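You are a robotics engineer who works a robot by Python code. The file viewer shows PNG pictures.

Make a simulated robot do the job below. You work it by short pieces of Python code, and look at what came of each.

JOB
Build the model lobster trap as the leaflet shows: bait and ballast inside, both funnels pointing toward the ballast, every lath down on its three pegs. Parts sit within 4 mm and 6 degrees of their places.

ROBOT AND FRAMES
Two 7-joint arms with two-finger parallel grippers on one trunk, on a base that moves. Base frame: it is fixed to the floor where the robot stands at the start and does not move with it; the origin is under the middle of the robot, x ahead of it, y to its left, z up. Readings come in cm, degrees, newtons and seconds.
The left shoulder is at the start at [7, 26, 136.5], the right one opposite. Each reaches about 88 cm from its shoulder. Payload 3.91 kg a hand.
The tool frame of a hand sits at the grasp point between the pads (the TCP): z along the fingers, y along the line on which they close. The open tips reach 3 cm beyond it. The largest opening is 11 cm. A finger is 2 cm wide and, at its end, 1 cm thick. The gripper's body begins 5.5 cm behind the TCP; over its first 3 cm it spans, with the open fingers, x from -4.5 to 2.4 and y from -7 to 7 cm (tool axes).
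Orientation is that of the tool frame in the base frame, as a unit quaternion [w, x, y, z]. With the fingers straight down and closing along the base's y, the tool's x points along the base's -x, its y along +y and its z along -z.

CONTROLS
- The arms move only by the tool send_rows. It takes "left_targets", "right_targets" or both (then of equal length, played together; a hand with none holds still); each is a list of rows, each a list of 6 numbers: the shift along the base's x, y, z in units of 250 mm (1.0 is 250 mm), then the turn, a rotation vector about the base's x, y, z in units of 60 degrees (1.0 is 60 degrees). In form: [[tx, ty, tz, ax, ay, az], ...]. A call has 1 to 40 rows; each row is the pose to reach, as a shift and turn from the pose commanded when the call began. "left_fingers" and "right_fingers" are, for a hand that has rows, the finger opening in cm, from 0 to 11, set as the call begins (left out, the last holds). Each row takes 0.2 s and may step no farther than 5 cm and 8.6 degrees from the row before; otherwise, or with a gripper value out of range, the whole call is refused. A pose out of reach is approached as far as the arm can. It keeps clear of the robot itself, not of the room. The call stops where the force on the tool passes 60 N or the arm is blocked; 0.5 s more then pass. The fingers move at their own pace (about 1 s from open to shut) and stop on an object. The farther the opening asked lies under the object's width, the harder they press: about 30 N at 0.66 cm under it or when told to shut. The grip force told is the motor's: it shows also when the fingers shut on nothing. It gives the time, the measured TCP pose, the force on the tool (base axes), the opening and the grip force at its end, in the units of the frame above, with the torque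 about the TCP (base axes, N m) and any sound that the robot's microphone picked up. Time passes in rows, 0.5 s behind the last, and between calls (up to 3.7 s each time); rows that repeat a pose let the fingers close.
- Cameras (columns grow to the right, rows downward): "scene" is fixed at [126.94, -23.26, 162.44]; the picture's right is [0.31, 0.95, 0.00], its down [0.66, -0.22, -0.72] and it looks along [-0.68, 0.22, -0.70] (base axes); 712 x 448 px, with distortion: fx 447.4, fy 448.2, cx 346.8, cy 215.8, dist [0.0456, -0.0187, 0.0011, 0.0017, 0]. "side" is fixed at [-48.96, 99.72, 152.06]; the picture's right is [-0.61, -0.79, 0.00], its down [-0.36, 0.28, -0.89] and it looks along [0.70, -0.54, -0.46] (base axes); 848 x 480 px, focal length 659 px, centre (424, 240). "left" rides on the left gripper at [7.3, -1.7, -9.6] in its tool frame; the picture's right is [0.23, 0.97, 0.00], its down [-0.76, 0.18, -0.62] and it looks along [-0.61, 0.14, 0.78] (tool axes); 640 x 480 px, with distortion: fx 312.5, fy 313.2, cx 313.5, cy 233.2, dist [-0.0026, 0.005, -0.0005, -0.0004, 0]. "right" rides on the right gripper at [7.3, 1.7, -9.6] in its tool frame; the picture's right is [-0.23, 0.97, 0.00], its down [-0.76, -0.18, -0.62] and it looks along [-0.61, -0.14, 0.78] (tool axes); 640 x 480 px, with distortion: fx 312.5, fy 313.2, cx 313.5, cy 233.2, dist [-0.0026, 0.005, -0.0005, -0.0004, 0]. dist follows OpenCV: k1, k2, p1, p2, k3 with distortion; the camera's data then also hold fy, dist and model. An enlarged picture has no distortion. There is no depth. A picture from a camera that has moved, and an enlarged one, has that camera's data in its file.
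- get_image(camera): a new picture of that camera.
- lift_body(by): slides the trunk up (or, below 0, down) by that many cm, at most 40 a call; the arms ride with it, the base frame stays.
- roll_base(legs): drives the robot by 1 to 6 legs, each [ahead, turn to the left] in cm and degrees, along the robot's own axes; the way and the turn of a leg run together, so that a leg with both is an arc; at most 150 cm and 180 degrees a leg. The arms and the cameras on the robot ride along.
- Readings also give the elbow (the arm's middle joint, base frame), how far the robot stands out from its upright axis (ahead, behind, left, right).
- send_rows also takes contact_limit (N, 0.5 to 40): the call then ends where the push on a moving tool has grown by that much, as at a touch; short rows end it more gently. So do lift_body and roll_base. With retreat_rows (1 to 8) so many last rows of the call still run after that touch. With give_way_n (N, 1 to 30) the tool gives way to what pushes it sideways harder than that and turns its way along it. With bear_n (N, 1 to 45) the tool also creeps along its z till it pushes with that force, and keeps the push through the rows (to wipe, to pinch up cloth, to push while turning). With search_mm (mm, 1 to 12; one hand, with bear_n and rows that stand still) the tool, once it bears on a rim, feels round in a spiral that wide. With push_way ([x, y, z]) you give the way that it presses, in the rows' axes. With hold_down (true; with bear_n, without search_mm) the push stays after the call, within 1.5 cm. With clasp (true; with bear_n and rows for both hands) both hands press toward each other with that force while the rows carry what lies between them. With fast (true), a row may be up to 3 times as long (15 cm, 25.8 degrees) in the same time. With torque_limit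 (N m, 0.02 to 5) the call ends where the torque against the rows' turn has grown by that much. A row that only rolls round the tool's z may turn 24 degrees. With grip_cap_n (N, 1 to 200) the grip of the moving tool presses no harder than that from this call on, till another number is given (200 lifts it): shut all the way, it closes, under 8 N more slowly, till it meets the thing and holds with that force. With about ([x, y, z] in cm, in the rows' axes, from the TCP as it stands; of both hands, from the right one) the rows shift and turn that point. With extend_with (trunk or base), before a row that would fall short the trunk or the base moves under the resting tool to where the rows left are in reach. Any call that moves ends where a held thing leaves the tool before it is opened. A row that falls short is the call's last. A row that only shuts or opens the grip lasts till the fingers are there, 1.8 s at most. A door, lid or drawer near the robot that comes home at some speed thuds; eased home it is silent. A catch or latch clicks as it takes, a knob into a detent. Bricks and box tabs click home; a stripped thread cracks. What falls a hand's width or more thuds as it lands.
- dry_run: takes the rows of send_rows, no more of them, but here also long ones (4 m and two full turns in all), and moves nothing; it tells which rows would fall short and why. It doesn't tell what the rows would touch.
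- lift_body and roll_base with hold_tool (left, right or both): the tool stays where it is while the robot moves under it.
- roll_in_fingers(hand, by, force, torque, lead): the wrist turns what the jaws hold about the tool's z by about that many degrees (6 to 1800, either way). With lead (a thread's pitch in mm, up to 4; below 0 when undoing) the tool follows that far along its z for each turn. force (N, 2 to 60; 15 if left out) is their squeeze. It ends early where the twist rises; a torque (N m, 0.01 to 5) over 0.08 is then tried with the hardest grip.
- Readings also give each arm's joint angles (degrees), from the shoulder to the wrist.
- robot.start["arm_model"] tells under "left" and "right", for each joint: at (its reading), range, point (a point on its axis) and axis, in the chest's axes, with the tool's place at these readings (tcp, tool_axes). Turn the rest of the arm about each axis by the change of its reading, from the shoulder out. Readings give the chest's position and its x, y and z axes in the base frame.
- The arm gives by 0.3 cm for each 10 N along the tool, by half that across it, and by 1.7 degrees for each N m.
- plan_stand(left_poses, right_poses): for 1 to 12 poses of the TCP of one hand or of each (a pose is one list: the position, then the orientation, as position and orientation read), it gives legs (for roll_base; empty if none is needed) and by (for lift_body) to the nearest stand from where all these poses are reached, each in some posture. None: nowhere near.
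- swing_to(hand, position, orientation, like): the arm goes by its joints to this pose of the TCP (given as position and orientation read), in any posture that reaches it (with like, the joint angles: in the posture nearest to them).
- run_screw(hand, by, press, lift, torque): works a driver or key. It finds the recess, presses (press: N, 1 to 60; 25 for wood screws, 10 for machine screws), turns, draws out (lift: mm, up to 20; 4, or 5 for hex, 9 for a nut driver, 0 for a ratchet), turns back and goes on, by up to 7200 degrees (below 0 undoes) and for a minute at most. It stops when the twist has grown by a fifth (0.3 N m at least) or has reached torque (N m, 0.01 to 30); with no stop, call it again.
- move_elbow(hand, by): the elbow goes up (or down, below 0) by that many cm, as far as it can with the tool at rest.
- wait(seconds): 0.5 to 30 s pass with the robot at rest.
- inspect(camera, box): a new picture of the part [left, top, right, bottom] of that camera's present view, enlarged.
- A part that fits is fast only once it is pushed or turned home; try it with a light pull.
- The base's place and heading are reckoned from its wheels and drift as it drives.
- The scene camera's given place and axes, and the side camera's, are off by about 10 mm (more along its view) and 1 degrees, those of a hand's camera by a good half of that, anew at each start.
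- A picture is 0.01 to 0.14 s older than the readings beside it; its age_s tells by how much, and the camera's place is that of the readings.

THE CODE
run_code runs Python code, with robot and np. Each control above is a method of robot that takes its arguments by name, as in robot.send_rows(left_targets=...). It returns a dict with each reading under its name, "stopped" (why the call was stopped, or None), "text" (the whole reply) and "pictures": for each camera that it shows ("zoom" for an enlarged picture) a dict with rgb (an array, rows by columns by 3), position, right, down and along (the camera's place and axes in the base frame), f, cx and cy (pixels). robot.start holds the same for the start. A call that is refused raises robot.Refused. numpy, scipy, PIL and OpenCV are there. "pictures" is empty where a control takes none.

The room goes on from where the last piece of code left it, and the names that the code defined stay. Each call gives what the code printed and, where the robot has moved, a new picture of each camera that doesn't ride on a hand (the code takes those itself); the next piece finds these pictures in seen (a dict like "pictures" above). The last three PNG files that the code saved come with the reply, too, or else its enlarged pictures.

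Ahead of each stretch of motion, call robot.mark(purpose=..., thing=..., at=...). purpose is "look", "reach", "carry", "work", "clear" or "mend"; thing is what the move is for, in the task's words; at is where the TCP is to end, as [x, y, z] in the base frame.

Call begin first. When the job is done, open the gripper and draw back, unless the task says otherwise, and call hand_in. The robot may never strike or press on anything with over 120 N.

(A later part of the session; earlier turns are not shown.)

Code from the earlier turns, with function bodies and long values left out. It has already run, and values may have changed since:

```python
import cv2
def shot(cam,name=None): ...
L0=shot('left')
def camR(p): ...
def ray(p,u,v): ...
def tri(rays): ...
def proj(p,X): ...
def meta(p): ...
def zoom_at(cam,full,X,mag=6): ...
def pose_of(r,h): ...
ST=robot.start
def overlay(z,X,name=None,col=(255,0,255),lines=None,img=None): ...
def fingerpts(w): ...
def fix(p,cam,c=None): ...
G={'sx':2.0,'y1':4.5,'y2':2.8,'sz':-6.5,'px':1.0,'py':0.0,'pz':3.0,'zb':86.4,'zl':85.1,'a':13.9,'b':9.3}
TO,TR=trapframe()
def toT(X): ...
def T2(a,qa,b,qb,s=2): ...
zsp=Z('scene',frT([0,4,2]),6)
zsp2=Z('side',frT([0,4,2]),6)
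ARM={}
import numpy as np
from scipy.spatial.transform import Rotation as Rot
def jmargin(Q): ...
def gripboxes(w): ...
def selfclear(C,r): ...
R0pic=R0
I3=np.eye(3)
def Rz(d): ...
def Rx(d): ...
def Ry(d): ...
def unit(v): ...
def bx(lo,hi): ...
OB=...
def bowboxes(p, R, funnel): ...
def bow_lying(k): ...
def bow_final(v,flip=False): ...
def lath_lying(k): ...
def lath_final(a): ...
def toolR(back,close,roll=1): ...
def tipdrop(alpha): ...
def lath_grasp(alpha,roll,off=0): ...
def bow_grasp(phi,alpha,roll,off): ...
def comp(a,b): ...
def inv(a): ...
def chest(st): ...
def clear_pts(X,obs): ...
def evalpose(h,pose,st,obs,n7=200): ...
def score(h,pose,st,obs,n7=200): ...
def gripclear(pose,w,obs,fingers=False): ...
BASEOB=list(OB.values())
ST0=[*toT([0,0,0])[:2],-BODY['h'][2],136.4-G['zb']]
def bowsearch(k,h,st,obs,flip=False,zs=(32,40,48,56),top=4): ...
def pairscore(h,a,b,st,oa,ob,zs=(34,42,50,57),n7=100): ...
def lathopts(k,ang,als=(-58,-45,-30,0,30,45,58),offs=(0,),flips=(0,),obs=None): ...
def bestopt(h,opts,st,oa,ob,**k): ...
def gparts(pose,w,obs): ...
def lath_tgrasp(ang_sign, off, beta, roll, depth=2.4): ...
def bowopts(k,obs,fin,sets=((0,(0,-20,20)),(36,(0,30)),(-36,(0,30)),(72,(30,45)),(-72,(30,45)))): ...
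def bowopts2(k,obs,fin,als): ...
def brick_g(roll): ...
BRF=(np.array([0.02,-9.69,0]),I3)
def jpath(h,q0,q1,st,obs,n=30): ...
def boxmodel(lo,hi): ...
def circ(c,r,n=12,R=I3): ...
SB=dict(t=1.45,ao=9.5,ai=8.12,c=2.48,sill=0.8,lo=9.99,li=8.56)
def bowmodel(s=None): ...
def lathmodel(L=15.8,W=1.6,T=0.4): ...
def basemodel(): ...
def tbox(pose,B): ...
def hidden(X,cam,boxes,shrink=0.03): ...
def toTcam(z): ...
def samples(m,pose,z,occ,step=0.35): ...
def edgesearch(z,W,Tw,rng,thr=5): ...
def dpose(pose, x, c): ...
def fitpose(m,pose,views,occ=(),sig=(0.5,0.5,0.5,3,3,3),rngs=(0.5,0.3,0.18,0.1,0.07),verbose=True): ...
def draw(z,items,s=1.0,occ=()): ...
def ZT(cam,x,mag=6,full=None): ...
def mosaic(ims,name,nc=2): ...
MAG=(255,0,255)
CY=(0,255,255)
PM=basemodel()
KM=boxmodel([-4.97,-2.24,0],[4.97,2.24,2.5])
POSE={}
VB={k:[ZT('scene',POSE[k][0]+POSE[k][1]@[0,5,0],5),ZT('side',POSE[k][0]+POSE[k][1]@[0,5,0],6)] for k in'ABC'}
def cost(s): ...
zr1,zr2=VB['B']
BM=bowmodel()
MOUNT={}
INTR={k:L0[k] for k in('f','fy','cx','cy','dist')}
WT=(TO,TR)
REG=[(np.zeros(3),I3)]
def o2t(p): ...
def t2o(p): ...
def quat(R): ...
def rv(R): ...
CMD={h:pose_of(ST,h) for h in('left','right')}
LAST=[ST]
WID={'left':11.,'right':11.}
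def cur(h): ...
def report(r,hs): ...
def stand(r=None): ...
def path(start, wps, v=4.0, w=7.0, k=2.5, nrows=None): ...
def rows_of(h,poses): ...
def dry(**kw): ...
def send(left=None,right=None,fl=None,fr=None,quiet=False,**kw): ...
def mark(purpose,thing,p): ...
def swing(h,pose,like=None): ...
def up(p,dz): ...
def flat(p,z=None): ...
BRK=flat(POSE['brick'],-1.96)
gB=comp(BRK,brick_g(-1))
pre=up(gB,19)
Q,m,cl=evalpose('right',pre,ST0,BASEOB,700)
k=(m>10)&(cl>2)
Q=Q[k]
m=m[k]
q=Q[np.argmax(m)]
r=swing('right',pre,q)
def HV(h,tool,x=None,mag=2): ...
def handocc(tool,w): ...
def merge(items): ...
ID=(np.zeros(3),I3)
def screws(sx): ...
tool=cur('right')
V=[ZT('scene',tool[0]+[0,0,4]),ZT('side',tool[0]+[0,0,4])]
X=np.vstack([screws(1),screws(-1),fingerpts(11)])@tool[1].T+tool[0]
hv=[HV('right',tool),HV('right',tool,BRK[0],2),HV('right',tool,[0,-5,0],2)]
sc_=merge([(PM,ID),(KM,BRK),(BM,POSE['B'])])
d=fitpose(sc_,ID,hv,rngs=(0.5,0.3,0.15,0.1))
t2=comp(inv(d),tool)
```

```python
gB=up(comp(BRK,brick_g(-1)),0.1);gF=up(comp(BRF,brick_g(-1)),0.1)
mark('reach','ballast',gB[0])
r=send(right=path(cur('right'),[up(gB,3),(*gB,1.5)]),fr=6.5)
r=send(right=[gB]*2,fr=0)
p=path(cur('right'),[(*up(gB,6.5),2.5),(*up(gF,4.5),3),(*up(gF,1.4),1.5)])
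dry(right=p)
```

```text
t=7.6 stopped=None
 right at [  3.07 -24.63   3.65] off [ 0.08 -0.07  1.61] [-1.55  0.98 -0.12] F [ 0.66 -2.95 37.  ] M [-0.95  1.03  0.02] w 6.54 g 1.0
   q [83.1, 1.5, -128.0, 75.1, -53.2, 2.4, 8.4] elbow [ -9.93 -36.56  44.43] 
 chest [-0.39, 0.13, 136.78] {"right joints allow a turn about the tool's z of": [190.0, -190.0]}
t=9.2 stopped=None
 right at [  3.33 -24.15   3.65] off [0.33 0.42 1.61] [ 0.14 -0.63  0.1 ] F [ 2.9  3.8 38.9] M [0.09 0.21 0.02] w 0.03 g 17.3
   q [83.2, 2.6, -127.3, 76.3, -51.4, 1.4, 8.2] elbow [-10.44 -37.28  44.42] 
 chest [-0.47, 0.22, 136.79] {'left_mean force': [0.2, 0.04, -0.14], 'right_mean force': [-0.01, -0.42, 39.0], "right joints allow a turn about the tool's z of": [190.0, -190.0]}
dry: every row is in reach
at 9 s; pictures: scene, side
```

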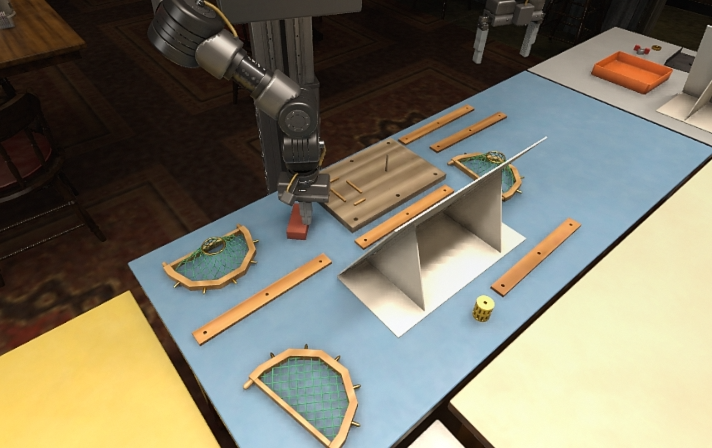

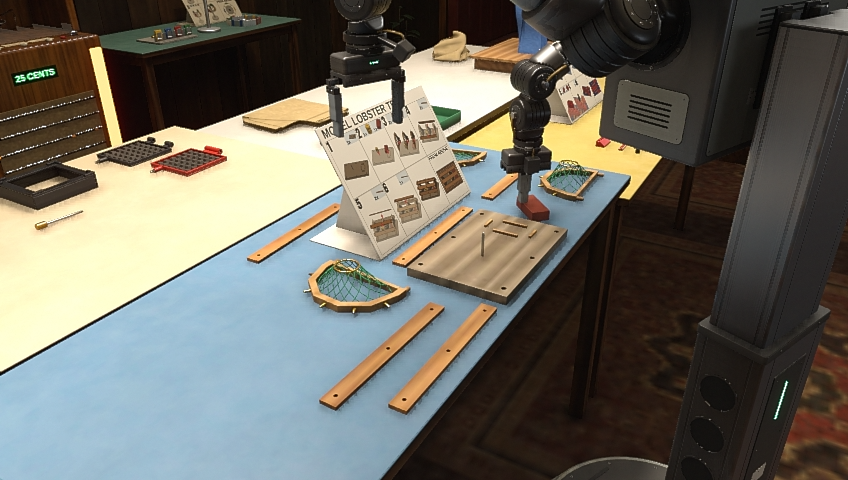

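```python
tool=o2t(pose_of(LAST[0],'right'))
V=[ZT('scene',BRK[0]+[0,0,3]),ZT('side',BRK[0]+[0,0,3])];hv=HV('right',tool)
mosaic([draw(z,[(KM,BRK,MAG)]) for z in V+[hv]],'a.png')
print(BRK[0],rv(BRK[1]));print(gB[0],'\n',gB[1]);print(LAST[0]['text'])
p_=path(pre,[up(gB,3),(*gB,1.5)]);print(np.array([x[0] for x in p_]))
```

```text
[  3.   -24.56  -1.96] [  0.     0.   -43.31]
[  3.   -24.56   2.04] 
 [[ 0.73 -0.69  0.  ]
 [-0.69 -0.73  0.  ]
 [ 0.    0.   -1.  ]]
time_s: 9.2
left_position: [43.41, 40.63, 119.66]
left_orientation: [0.002, 0.0, 1.0, -0.001]
left_wrist_force: [-0.9, -0.5, -0.6]
left_mean force: [0.2, 0.04, -0.14]
left_moment: [0.02, 0.0, -0.03]
left_gripper_width: 10.99
left_grip_force: 0.1
left_joint angles: [-35.8, 135.8, 23.3, 120.1, -53.2, 20.2, 150.6]
left_elbow: [25.71, 51.4, 157.82]
right_position: [52.12, -8.05, 89.48]
right_orientation: [-0.004, 0.982, -0.187, 0.004]
right_wrist_force: [1.3, 4.6, 38.9]
right_mean force: [-0.01, -0.42, 39.0]
right_moment: [0.01, 0.23, 0.02]
right_gripper_width: 0.03
right_grip_force: 17.3
right_joint angles: [83.2, 2.6, -127.3, 76.3, -51.4, 1.4, 8.2]
right_elbow: [44.17, -25.34, 130.25]
right joints allow a turn about the tool's z of: [190.0, -190.0]
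trunk travel left (down, up): [-87.5, 6.5]
robot x, y, heading: [-0.09, 0.2, -0.1]
stands out: [60.9, 28.4, 60.1, 33.0]
chest position: [-0.47, 0.22, 136.79]
chest axes: [[1.0, 0.0003, 0.0031], [-0.0003, 1.0, -0.0018], [-0.0031, 0.0018, 1.0]]
[[  3.   -24.56  20.12]
 [  3.   -24.56  18.01]
 [  3.   -24.56  14.64]
 [  3.   -24.56  10.87]
 [  3.   -24.56   7.44]
 [  3.   -24.56   4.81]
 [  3.   -24.56   3.14]
 [  3.   -24.56   2.35]
 [  3.   -24.56   2.04]]
at 9 s; pictures: a.png
```

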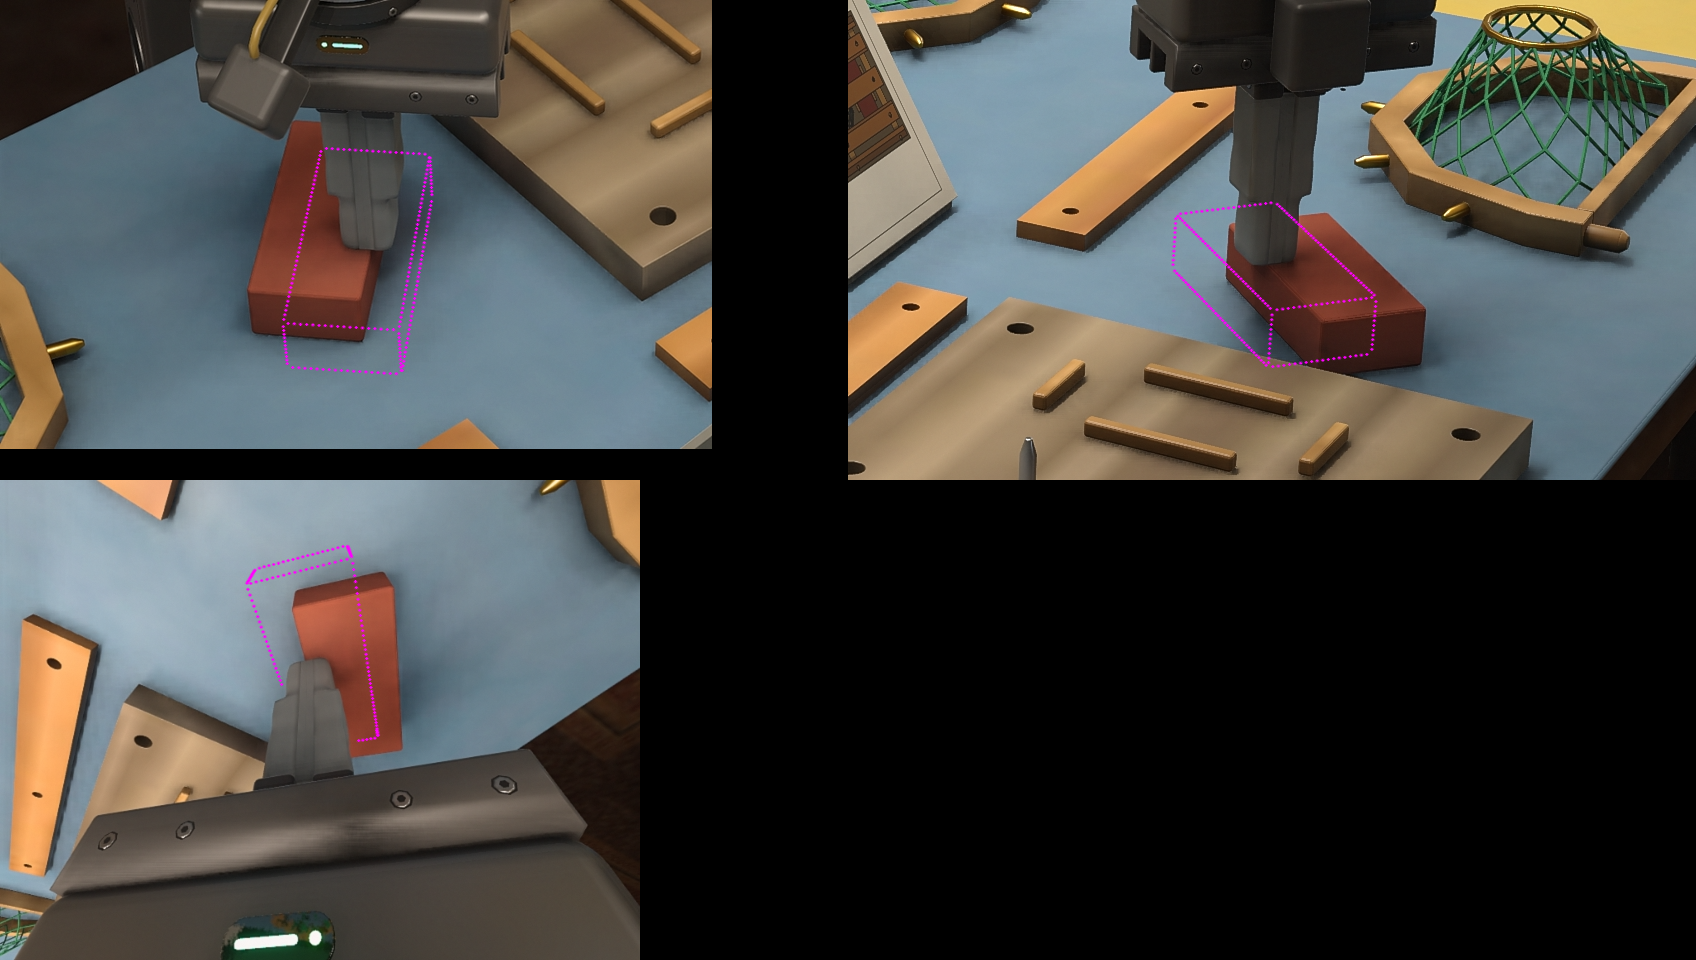

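```python
occ=handocc(tool,0.0)+[OB['base']]
g0=(BRK[0]+[-2.1,0,0],BRK[1])
b=fitpose(KM,g0,V,occ,sig=(1,1,0.02,0.05,0.05,5),rngs=(0.8,0.5,0.3,0.15,0.08));BRK=flat(b,-1.96);print(BRK[0],rv(BRK[1]))
mosaic([draw(z,[(KM,BRK,MAG)],occ=occ) for z in V],'a.png')
gB=up(comp(BRK,brick_g(-1)),0.1)
mark('mend','ballast',gB[0])
r=send(right=path(cur('right'),[(*up(cur('right'),3.2),1.5)],k=1))
r=send(right=path(cur('right'),[(*up(gB,3.0),0.8)],k=2),fr=7.5)
tool=cur('right');hv=HV('right',tool)
V=[ZT('scene',BRK[0]+[0,0,3]),ZT('side',BRK[0]+[0,0,3])]
b=fitpose(KM,BRK,V,handocc(tool,7.5)+[OB['base']],sig=(1,1,0.02,0.05,0.05,5),rngs=(0.3,0.15,0.08))
b2=fitpose(KM,BRK,[hv],rngs=(0.3,0.15,0.08))
mosaic([draw(z,[(KM,BRK,MAG)]) for z in V+[hv]],'b.png')
```

```text
fit d [-0.08 -0.05 -0.01 -0.01  0.48 -1.67] sd [0.03 0.03 0.01 0.11 0.36 0.24] inl ['66/95', '79/117']
[  0.79 -24.66  -1.96] [  0.     0.   -44.98]
t=10.4 stopped=None
 right at [  3.05 -24.61   5.31] off [ 0.06 -0.04  0.07] [-0.06 -0.1  -0.01] F [0.8  0.11 0.3 ] M [0.   0.   0.02] w 0.03 g 17.7
   q [85.1, 3.8, -126.2, 80.0, -53.3, 1.0, 9.8] elbow [-10.09 -38.24  45.92] 
 chest [0.06, 0.1, 136.75] {"right joints allow a turn about the tool's z of": [180.0, -190.0]}
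t=11.7 stopped=None
 right at [  0.84 -24.6    5.05] off [0.05 0.06 0.01] [-0.06 -0.1  -0.09] F [0.61 0.19 0.4 ] M [-0.03 -0.01  0.03] w 7.5 g 0.1
   q [84.1, 6.5, -123.7, 85.3, -55.4, -3.3, 12.8] elbow [-11.   -39.75  45.15] 
 chest [0.04, 0.05, 136.63] {"right joints allow a turn about the tool's z of": [170.0, -190.0]}
fit d [-0.24 -0.31  0.   -0.    0.36  0.09] sd [0.02 0.02 0.01 0.1  0.29 0.21] inl ['50/150', '93/130']
fit d [-0.16 -0.36 -0.02  0.19  0.61  0.52] sd [0.02 0.03 0.04 0.73 0.69 0.15] inl ['107/118']
at 12 s; pictures: scene, side, a.png, b.png
```

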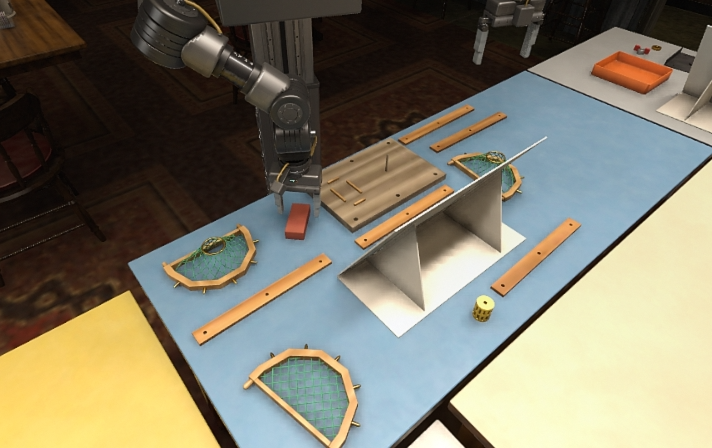

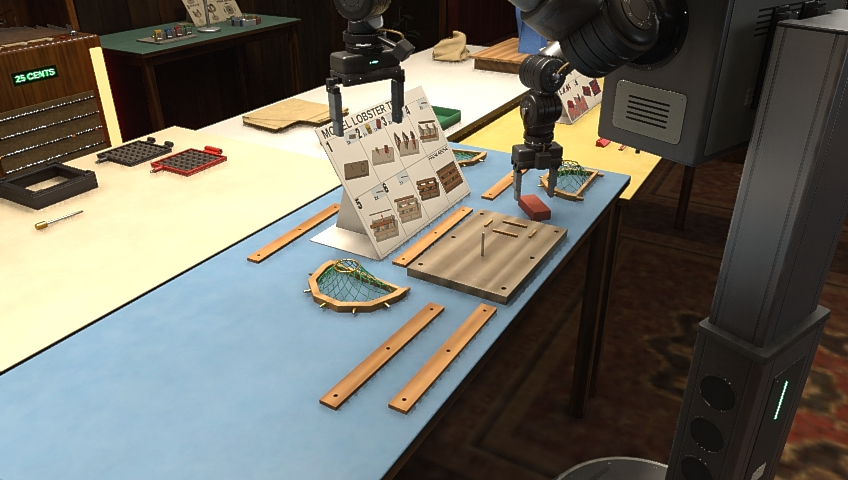

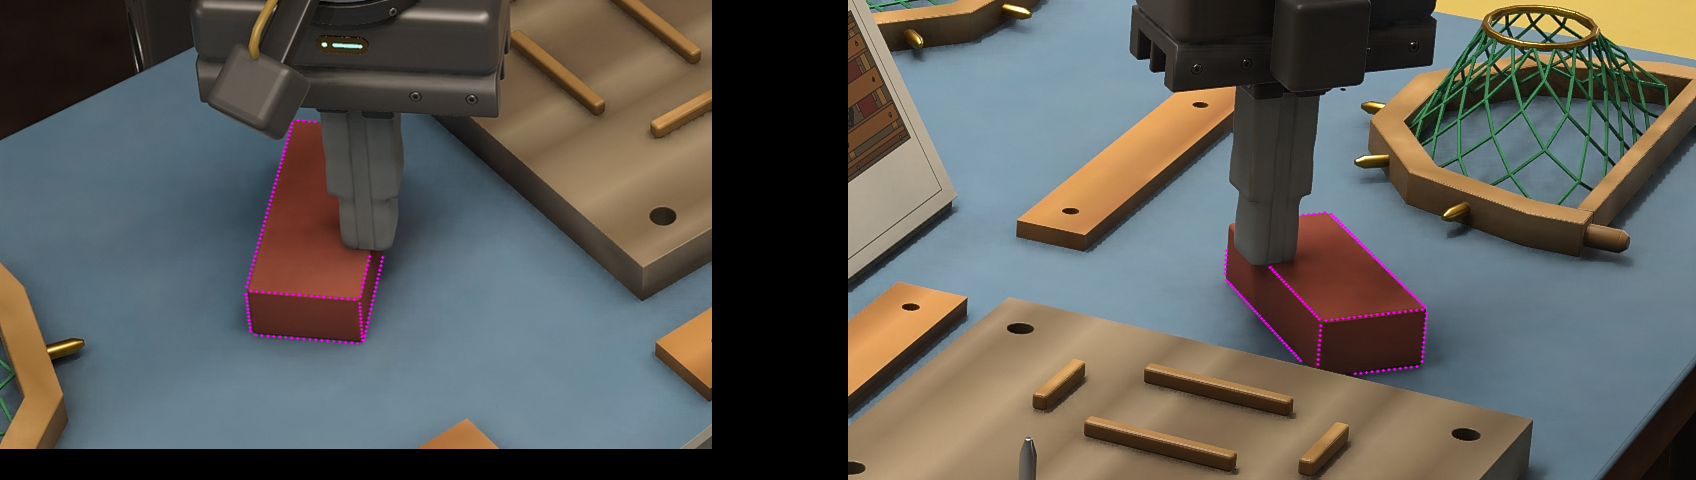

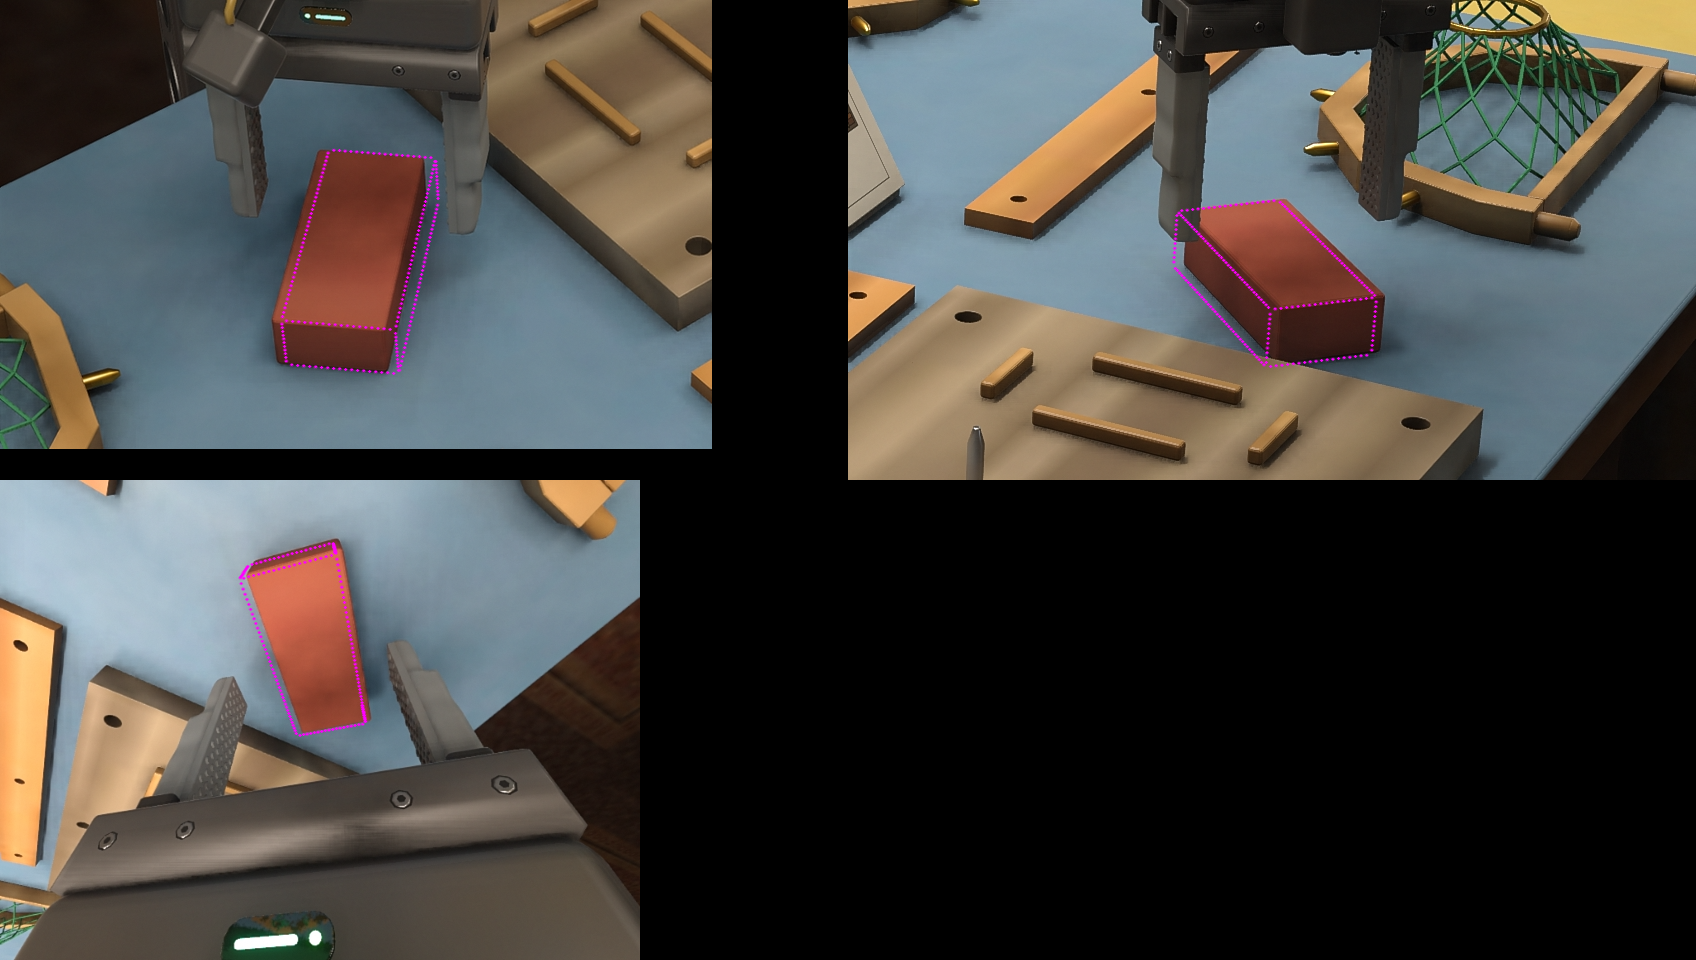

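```python
BRK=flat(b,-1.96);gB=up(comp(BRK,brick_g(-1)),0.1)
def force(r,h): return TR.T@np.array(r.get(h+'_mean force',r[h+'_wrist_force']))
mark('reach','ballast',gB[0])
r=send(right=path(cur('right'),[(*gB,0.6)],k=1.5),contact_limit=5)
assert not r['stopped'] and np.linalg.norm(force(r,'right'))<4
r=send(right=[gB]*2,fr=0)
assert r['right_gripper_width']>4
mark('carry','ballast',gF[0])
r=send(right=path(cur('right'),[(*up(gB,7),2),(*up(gF,5),2.5),(*up(gF,2.0),1)],k=3))
tool=cur('right');bp=comp(tool,comp(inv(gB),BRK))
V=[ZT('scene',bp[0]),ZT('side',bp[0])];hv=HV('right',tool)
occ=handocc(tool,4.5)
b=fitpose(KM,bp,V,occ,rngs=(0.3,0.15,0.08));print(b[0],rv(b[1]))
mosaic([draw(z,[(KM,b,MAG),(PM,ID,CY)],occ=occ) for z in V+[hv]],'a.png')
```

```text
t=13.5 stopped=None
 right at [  0.59 -24.97   2.02] off [ 0.04 -0.   -0.02] [-0.06 -0.1  -0.18] F [-0.69  0.7  -0.1 ] M [-0.01  0.01  0.03] w 7.5 g 0.1
   q [80.7, 6.1, -125.0, 81.4, -53.2, -4.2, 10.1] elbow [-11.44 -39.14  42.67] 
 chest [0.04, 0.06, 136.63] {"right joints allow a turn about the tool's z of": [180.0, -190.0]}
t=14.7 stopped=None
 right at [  0.61 -24.94   2.02] off [ 0.06  0.03 -0.02] [-0.16 -0.03 -0.18] F [-1.47 -0.17 -0.4 ] M [ 0.06  0.08 -0.01] w 4.46 g 29.8
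   q [80.6, 6.1, -125.0, 81.3, -53.3, -4.2, 10.1] elbow [-11.44 -39.14  42.67] 
 chest [0.03, 0.06, 136.63] {'left_mean force': [0.14, 0.03, -0.18], 'right_mean force': [0.13, -0.01, 0.12], "right joints allow a turn about the tool's z of": [180.0, -190.0]}
t=18.7 stopped=None
 right at [ 0.09 -9.62  5.9 ] off [ 0.07  0.07 -0.1 ] [-0.09  0.13  0.15] F [-0.35  0.46 -1.7 ] M [-0.   -0.01 -0.04] w 4.46 g 29.7
   q [82.2, -10.9, -119.6, 81.4, -61.2, -3.3, -18.4] elbow [ -8.05 -28.48  44.36] 
 chest [0.11, 0.01, 136.38] {"right joints allow a turn about the tool's z of": [200.0, -170.0]}
fit d [-0.04 -0.05 -0.01  0.7   0.61 -0.01] sd [0.02 0.03 0.02 0.41 0.21 0.3 ] inl ['49/111', '100/127']
[-0.03 -9.73  1.98] [ 0.7   0.61 -0.01]
at 19 s; pictures: scene, side, a.png
```

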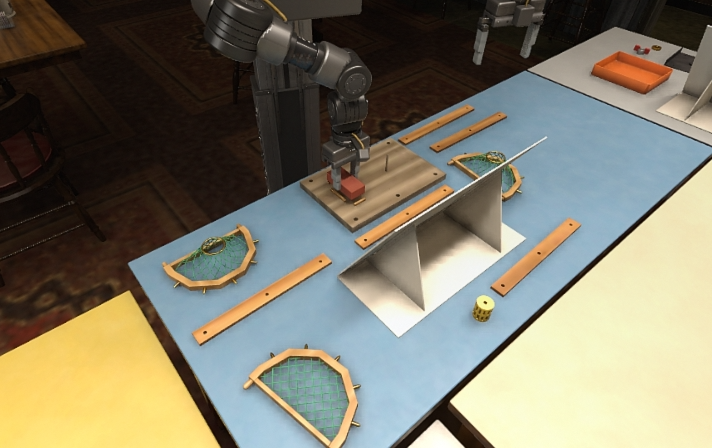

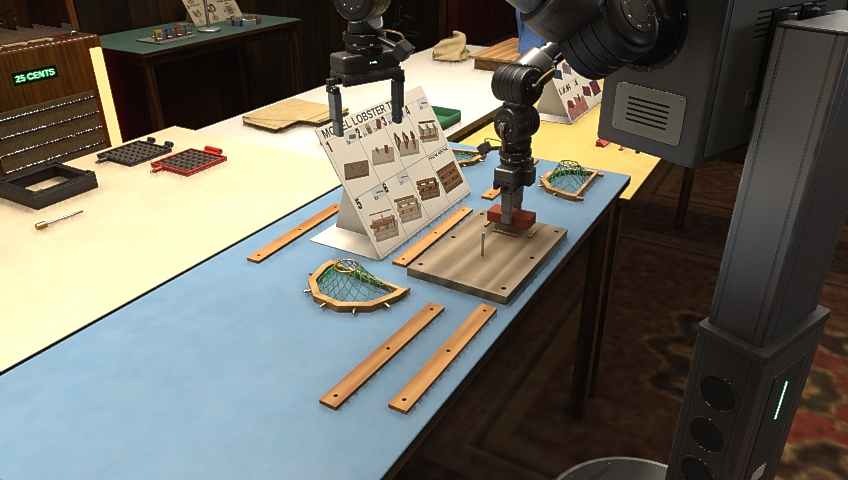

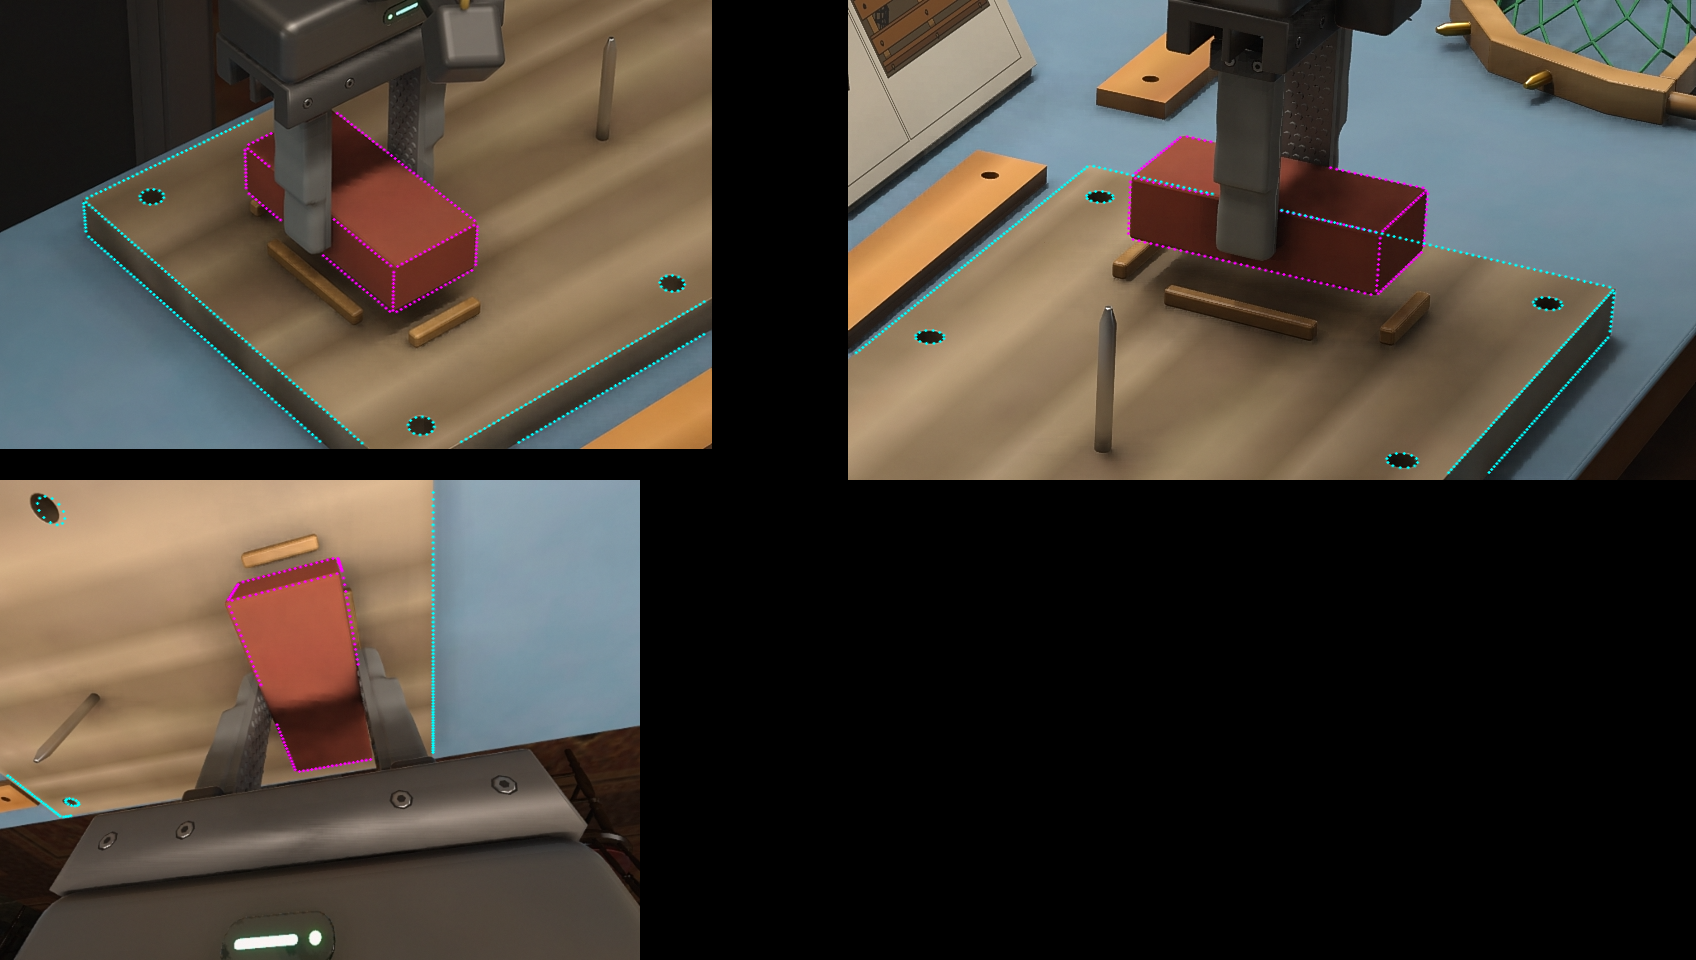

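```python
tg=(cur('right')[0]+[0.03,0.03,-2.1],cur('right')[1])
r=send(right=path(cur('right'),[(*tg,0.35)],k=1.5)+[tg],contact_limit=6)
tool=o2t(pose_of(r,'right'))
V=[ZT('scene',BRF[0]),ZT('side',BRF[0])]
occ=handocc(tool,4.5)+[bx([-3,-7.3,0],[3,-6.8,0.6]),bx([-3,-12.6,0],[3,-12.1,0.6]),bx([5.15,-11.4,0],[5.65,-7.9,0.6]),bx([-5.65,-11.4,0],[-5.15,-7.9,0.6])]
b=fitpose(KM,BRF,V,occ,rngs=(0.2,0.12,0.08));print(b[0],rv(b[1]))
mosaic([draw(z,[(KM,b,MAG)],occ=occ) for z in V],'a.png')
```

```text
t=20.6 stopped=stopped in row 7 (right hand): the force on the tool changed by as much as was asked; the commanded pose now lies on the row's line, as far along as the tool got
 right at [ 0.21 -9.66  4.8 ] off [0. 0. 0.] [0. 0. 0.] F [-0.39  0.37 -2.1 ] M [-0.01  0.02 -0.02] w 4.46 g 29.9
   q [80.8, -11.3, -120.4, 79.6, -60.4, -3.8, -19.4] elbow [ -8.04 -28.06  43.21] 
 chest [0.14, 0.01, 136.37] {"right joints allow a turn about the tool's z of": [200.0, -170.0], 'stopped in row 7 (right hand)': "the force on the tool changed by as much as was asked; the commanded pose now lies on the row's line, as far along as the tool got"}
fit d [-0.04  0.06  0.09 -2.26 -0.26 -0.62] sd [0.05 0.06 0.05 1.28 0.52 0.38] inl ['14/88', '19/101']
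[-0.01 -9.68  0.07] [-2.26 -0.26 -0.62]
at 21 s; pictures: scene, side, a.png
```

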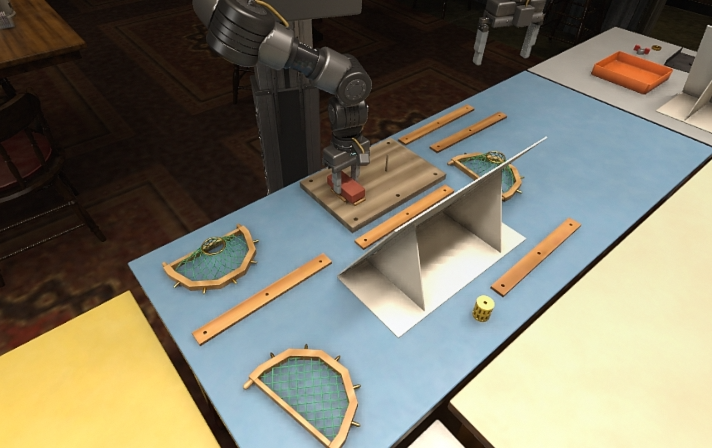

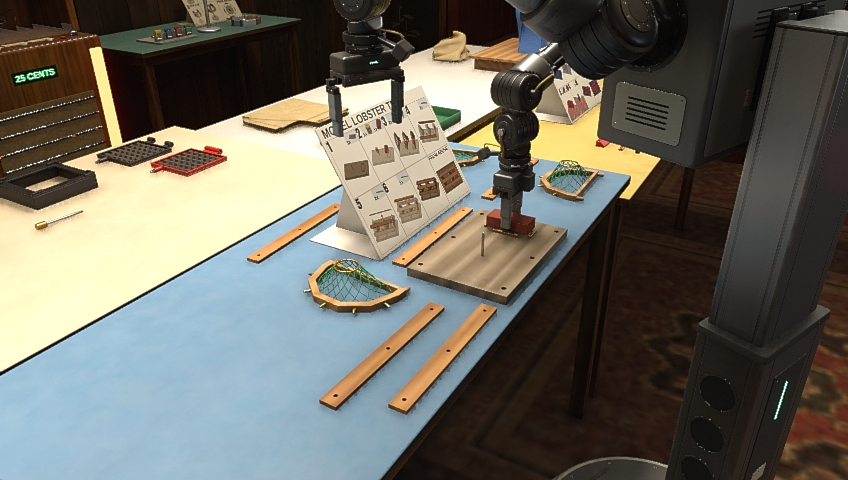

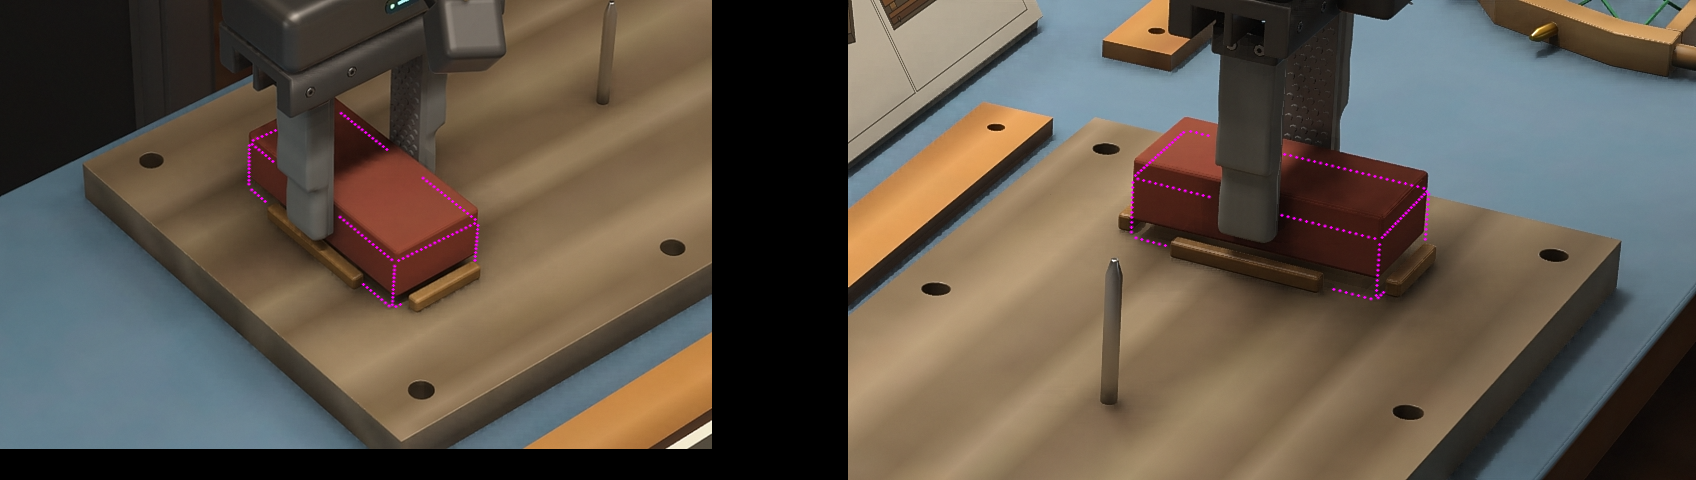

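```python
def online(h,start,poses,r):
    m=o2t(pose_of(r,h));pts_=[start]+[p[:2] for p in poses];best=None
    for a,b in zip(pts_[:-1],pts_[1:]):
        d=b[0]-a[0];t=np.clip(np.dot(m[0]-a[0],d)/max(d@d,1e-9),0,1);p=a[0]+t*d;e=np.linalg.norm(p-m[0])
        if best is None or e<best[0]: best=(e,p,Rot.from_rotvec(t*Rot.from_matrix(b[1]@a[1].T).as_rotvec()).as_matrix()@a[1])
    return best[1],best[2]
def send(left=None,right=None,fl=None,fr=None,**kw):
    a={};hs=[]
    for h,p,f in(('left',left,fl),('right',right,fr)):
        if p is None: continue
        a[h+'_targets']=rows_of(h,p);hs.append((h,p,cur(h)))
        if f is not None: a[h+'_fingers']=float(f);WID[h]=f
    r=robot.send_rows(**a,**kw)
    for h,p,c in hs: CMD[h]=t2o(p[-1][:2]) if not r['stopped'] else t2o(online(h,c,p,r))
    report(r,[x[0] for x in hs]);return r
CMD['right']=t2o(online('right',up(gF,2.0),[tg],r));print(cur('right')[0])
b=fitpose(KM,up(BRF,0.8),V,occ,rngs=(0.3,0.2,0.12,0.08));print(b[0],rv(b[1]))
hv=HV('right',tool)
mosaic([draw(z,[(KM,b,MAG)],occ=occ) for z in V+[hv]],'a.png')
# nest ribs, measured with both cameras on the earlier pictures
for n,a,b_ in[('L long top near',(254,627),(1266,345)),('R long top near',(63,724),(1379,235))]:
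    print(n,toT(T2(zsp,a,zsp2,b_)[0]))
RM=merge([(boxmodel([-3,-.25,0],[3,.25,.6]),(np.array([0,s*2.65,0]),I3)) for s in(-1,1)]+[(boxmodel([-.25,-1.75,0],[.25,1.75,.6]),(np.array([s*5.4,0,0]),I3)) for s in(-1,1)])
Vn=[toTcam(zsp),toTcam(zsp2)]
n=fitpose(RM,BRF,Vn,rngs=(0.2,0.12,0.08));print(n[0],rv(n[1]))
mosaic([draw(z,[(RM,n,MAG)],1.5) for z in Vn],'b.png',1)
```

```text
[ 0.04 -9.67  4.8 ]
fit d [ 0.05 -0.   -0.05  0.56  0.34  0.26] sd [0.02 0.02 0.01 0.39 0.2  0.21] inl ['70/114', '93/128']
[ 0.06 -9.68  0.75] [0.56 0.34 0.26]
L long top near [-2.97 -7.08  0.64]
R long top near [ -2.97 -12.37   0.65]
fit d [-0.02  0.16  0.05 -0.02 -0.05  0.09] sd [0.01 0.01 0.01 0.18 0.12 0.22] inl ['171/188', '191/210']
[ 0.   -9.53  0.05] [-0.02 -0.05  0.09]
at 21 s; pictures: a.png, b.png
```

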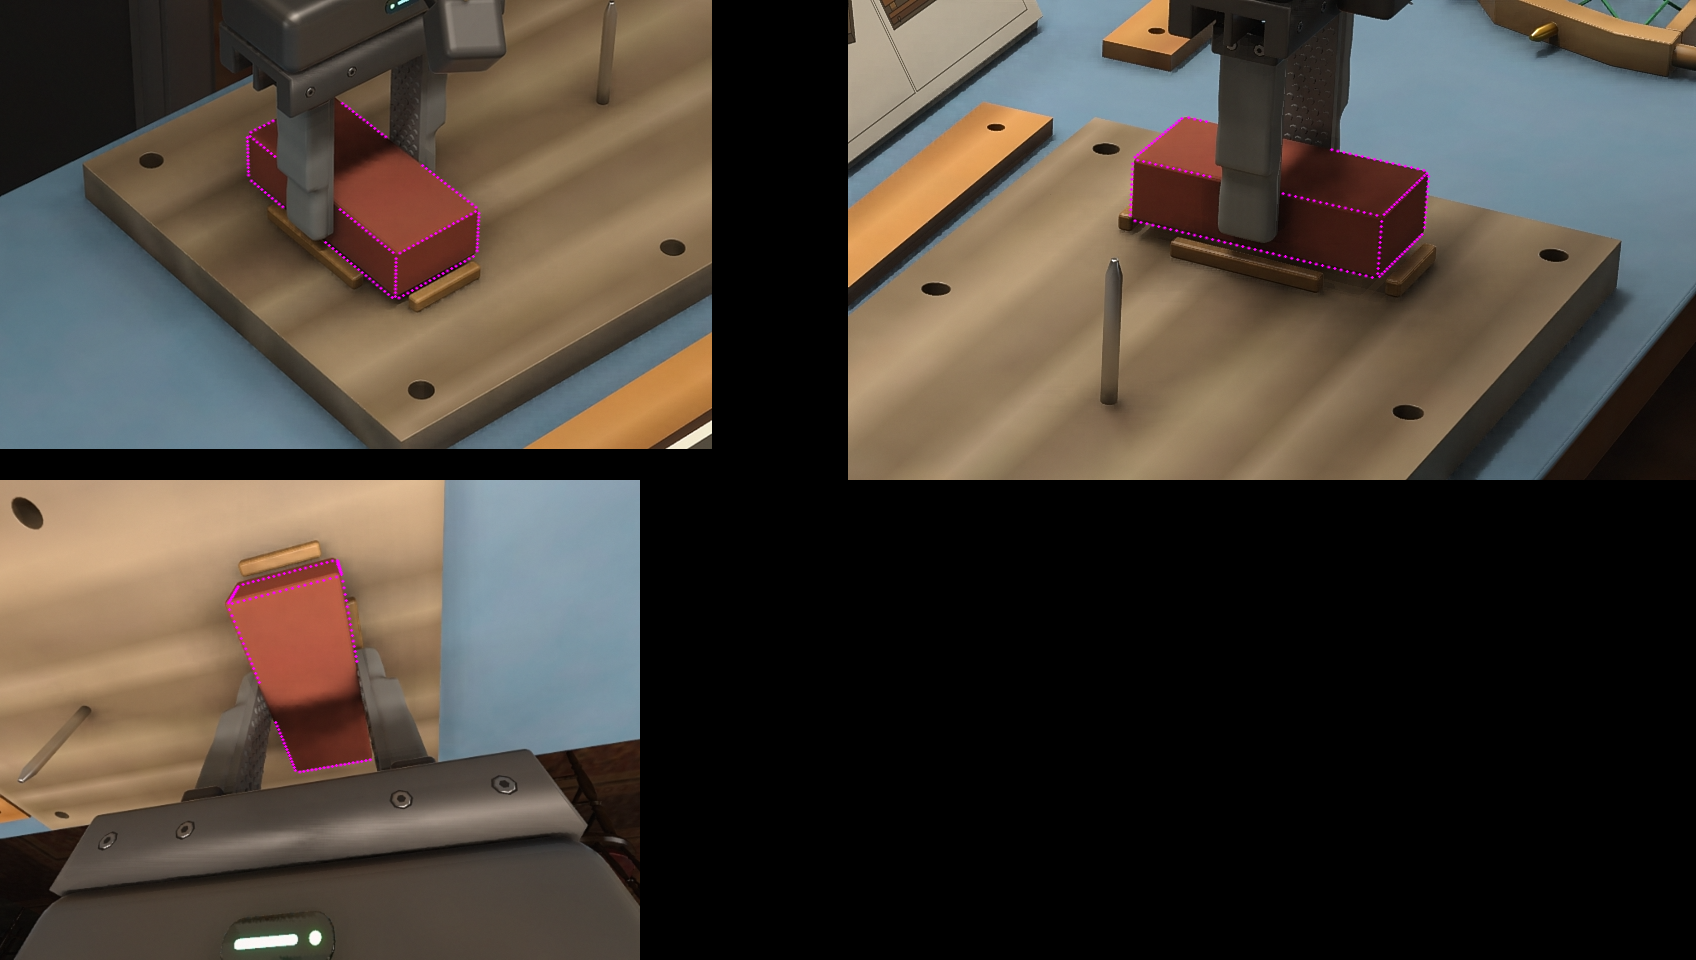

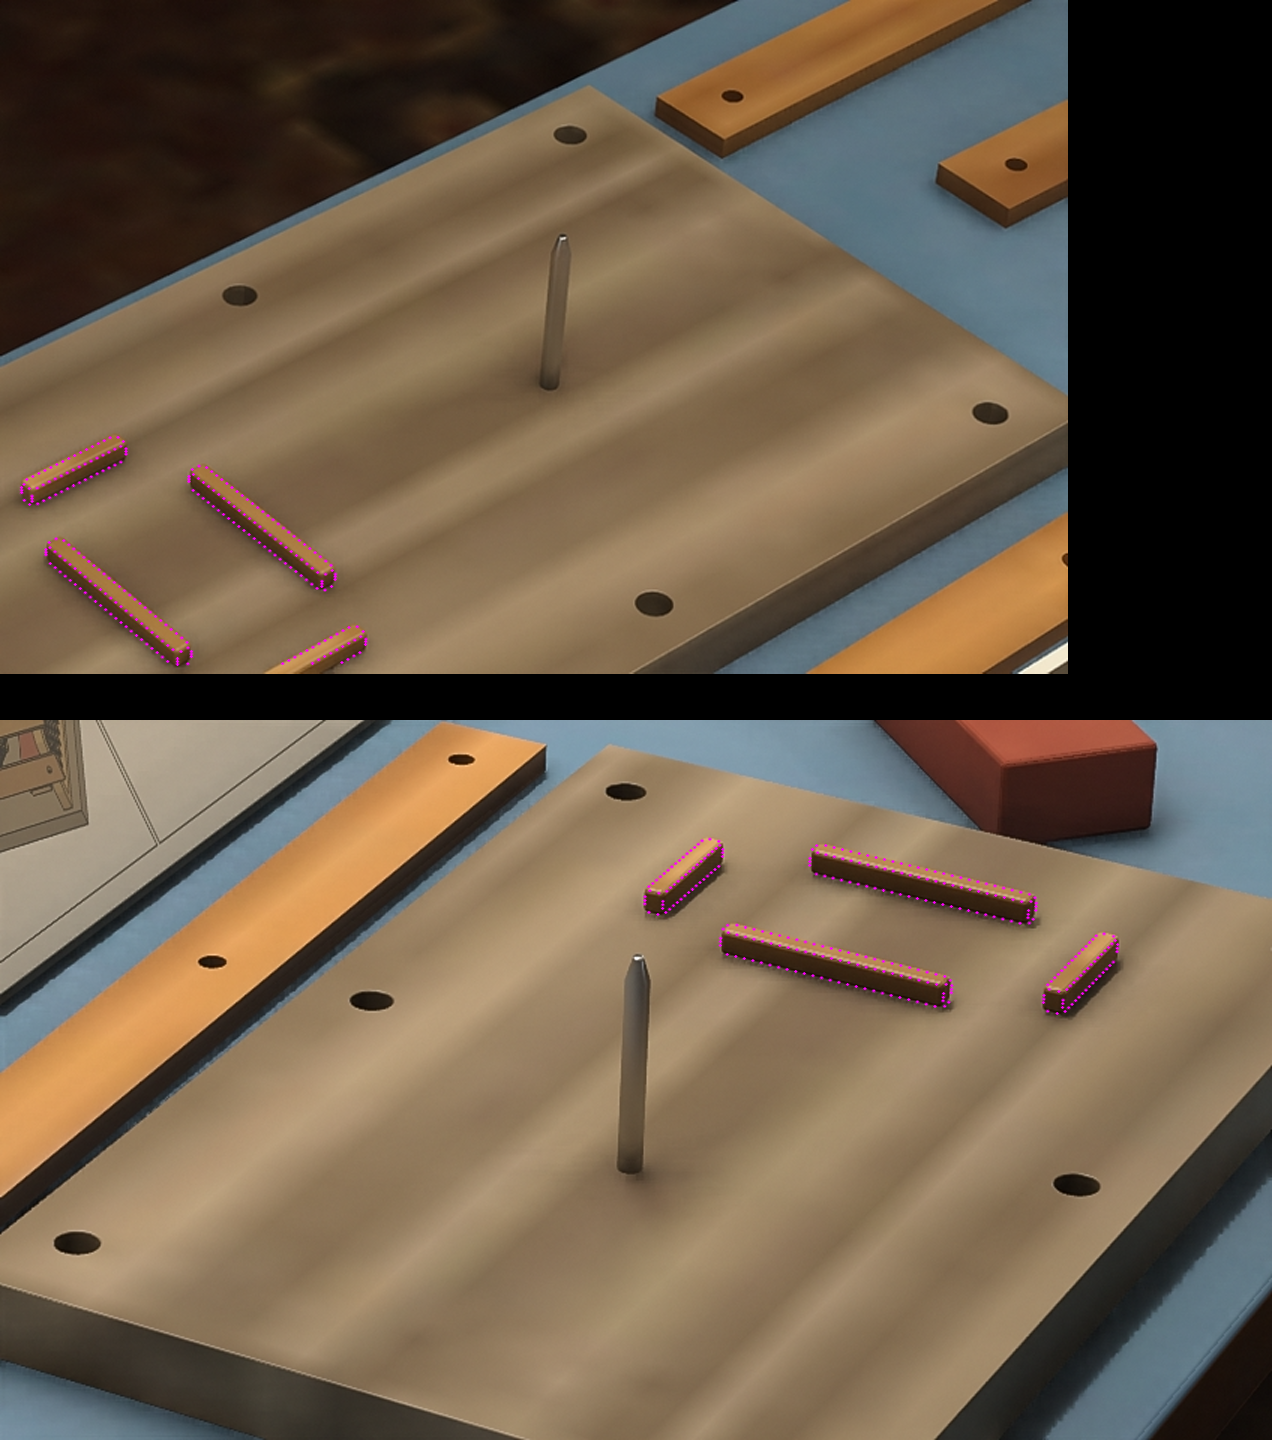

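```python
BRF=(np.array([0,-9.53,0.]),I3)
c=cur('right');sh=np.array([-0.08,0.15,0])
a=(c[0]+sh,c[1]);tg=(c[0]+sh+[0,0,-0.9],c[1])
r=send(right=[a,a]+path(a,[(*tg,0.15)],k=1)+[tg],contact_limit=6)
tool=o2t(pose_of(r,'right'))
V=[ZT('scene',BRF[0]),ZT('side',BRF[0])]
occ=handocc(tool,4.5)+tbox(BRF,RM['B'])
b=fitpose(KM,BRF,V,occ,rngs=(0.3,0.2,0.12,0.08));print(b[0],rv(b[1]))
mosaic([draw(z,[(KM,b,MAG)],occ=occ) for z in V],'a.png')
```

```text
t=22.4 stopped=stopped in row 7 (right hand): the force on the tool changed by as much as was asked; the commanded pose now lies on the row's line, as far along as the tool got
 right at [ 0.05 -9.51  4.64] off [0.09 0.01 0.  ] [0.   0.   0.15] F [ 0.71  0.15 -3.3 ] M [-0.03 -0.07 -0.05] w 4.46 g 30.1
   q [80.6, -11.4, -120.4, 79.7, -60.4, -4.2, -19.3] elbow [ -8.45 -28.02  43.15] 
 chest [0.11, 0.01, 136.38] {"right joints allow a turn about the tool's z of": [200.0, -170.0], 'stopped in row 7 (right hand)': "the force on the tool changed by as much as was asked; the commanded pose now lies on the row's line, as far along as the tool got"}
fit d [-0.08  0.04  0.33 -4.12  0.78  0.51] sd [0.03 0.05 0.03 0.9  0.37 0.32] inl ['30/89', '21/103']
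[-0.1  -9.54  0.26] [-4.12  0.78  0.51]
at 22 s; pictures: scene, side, a.png
```

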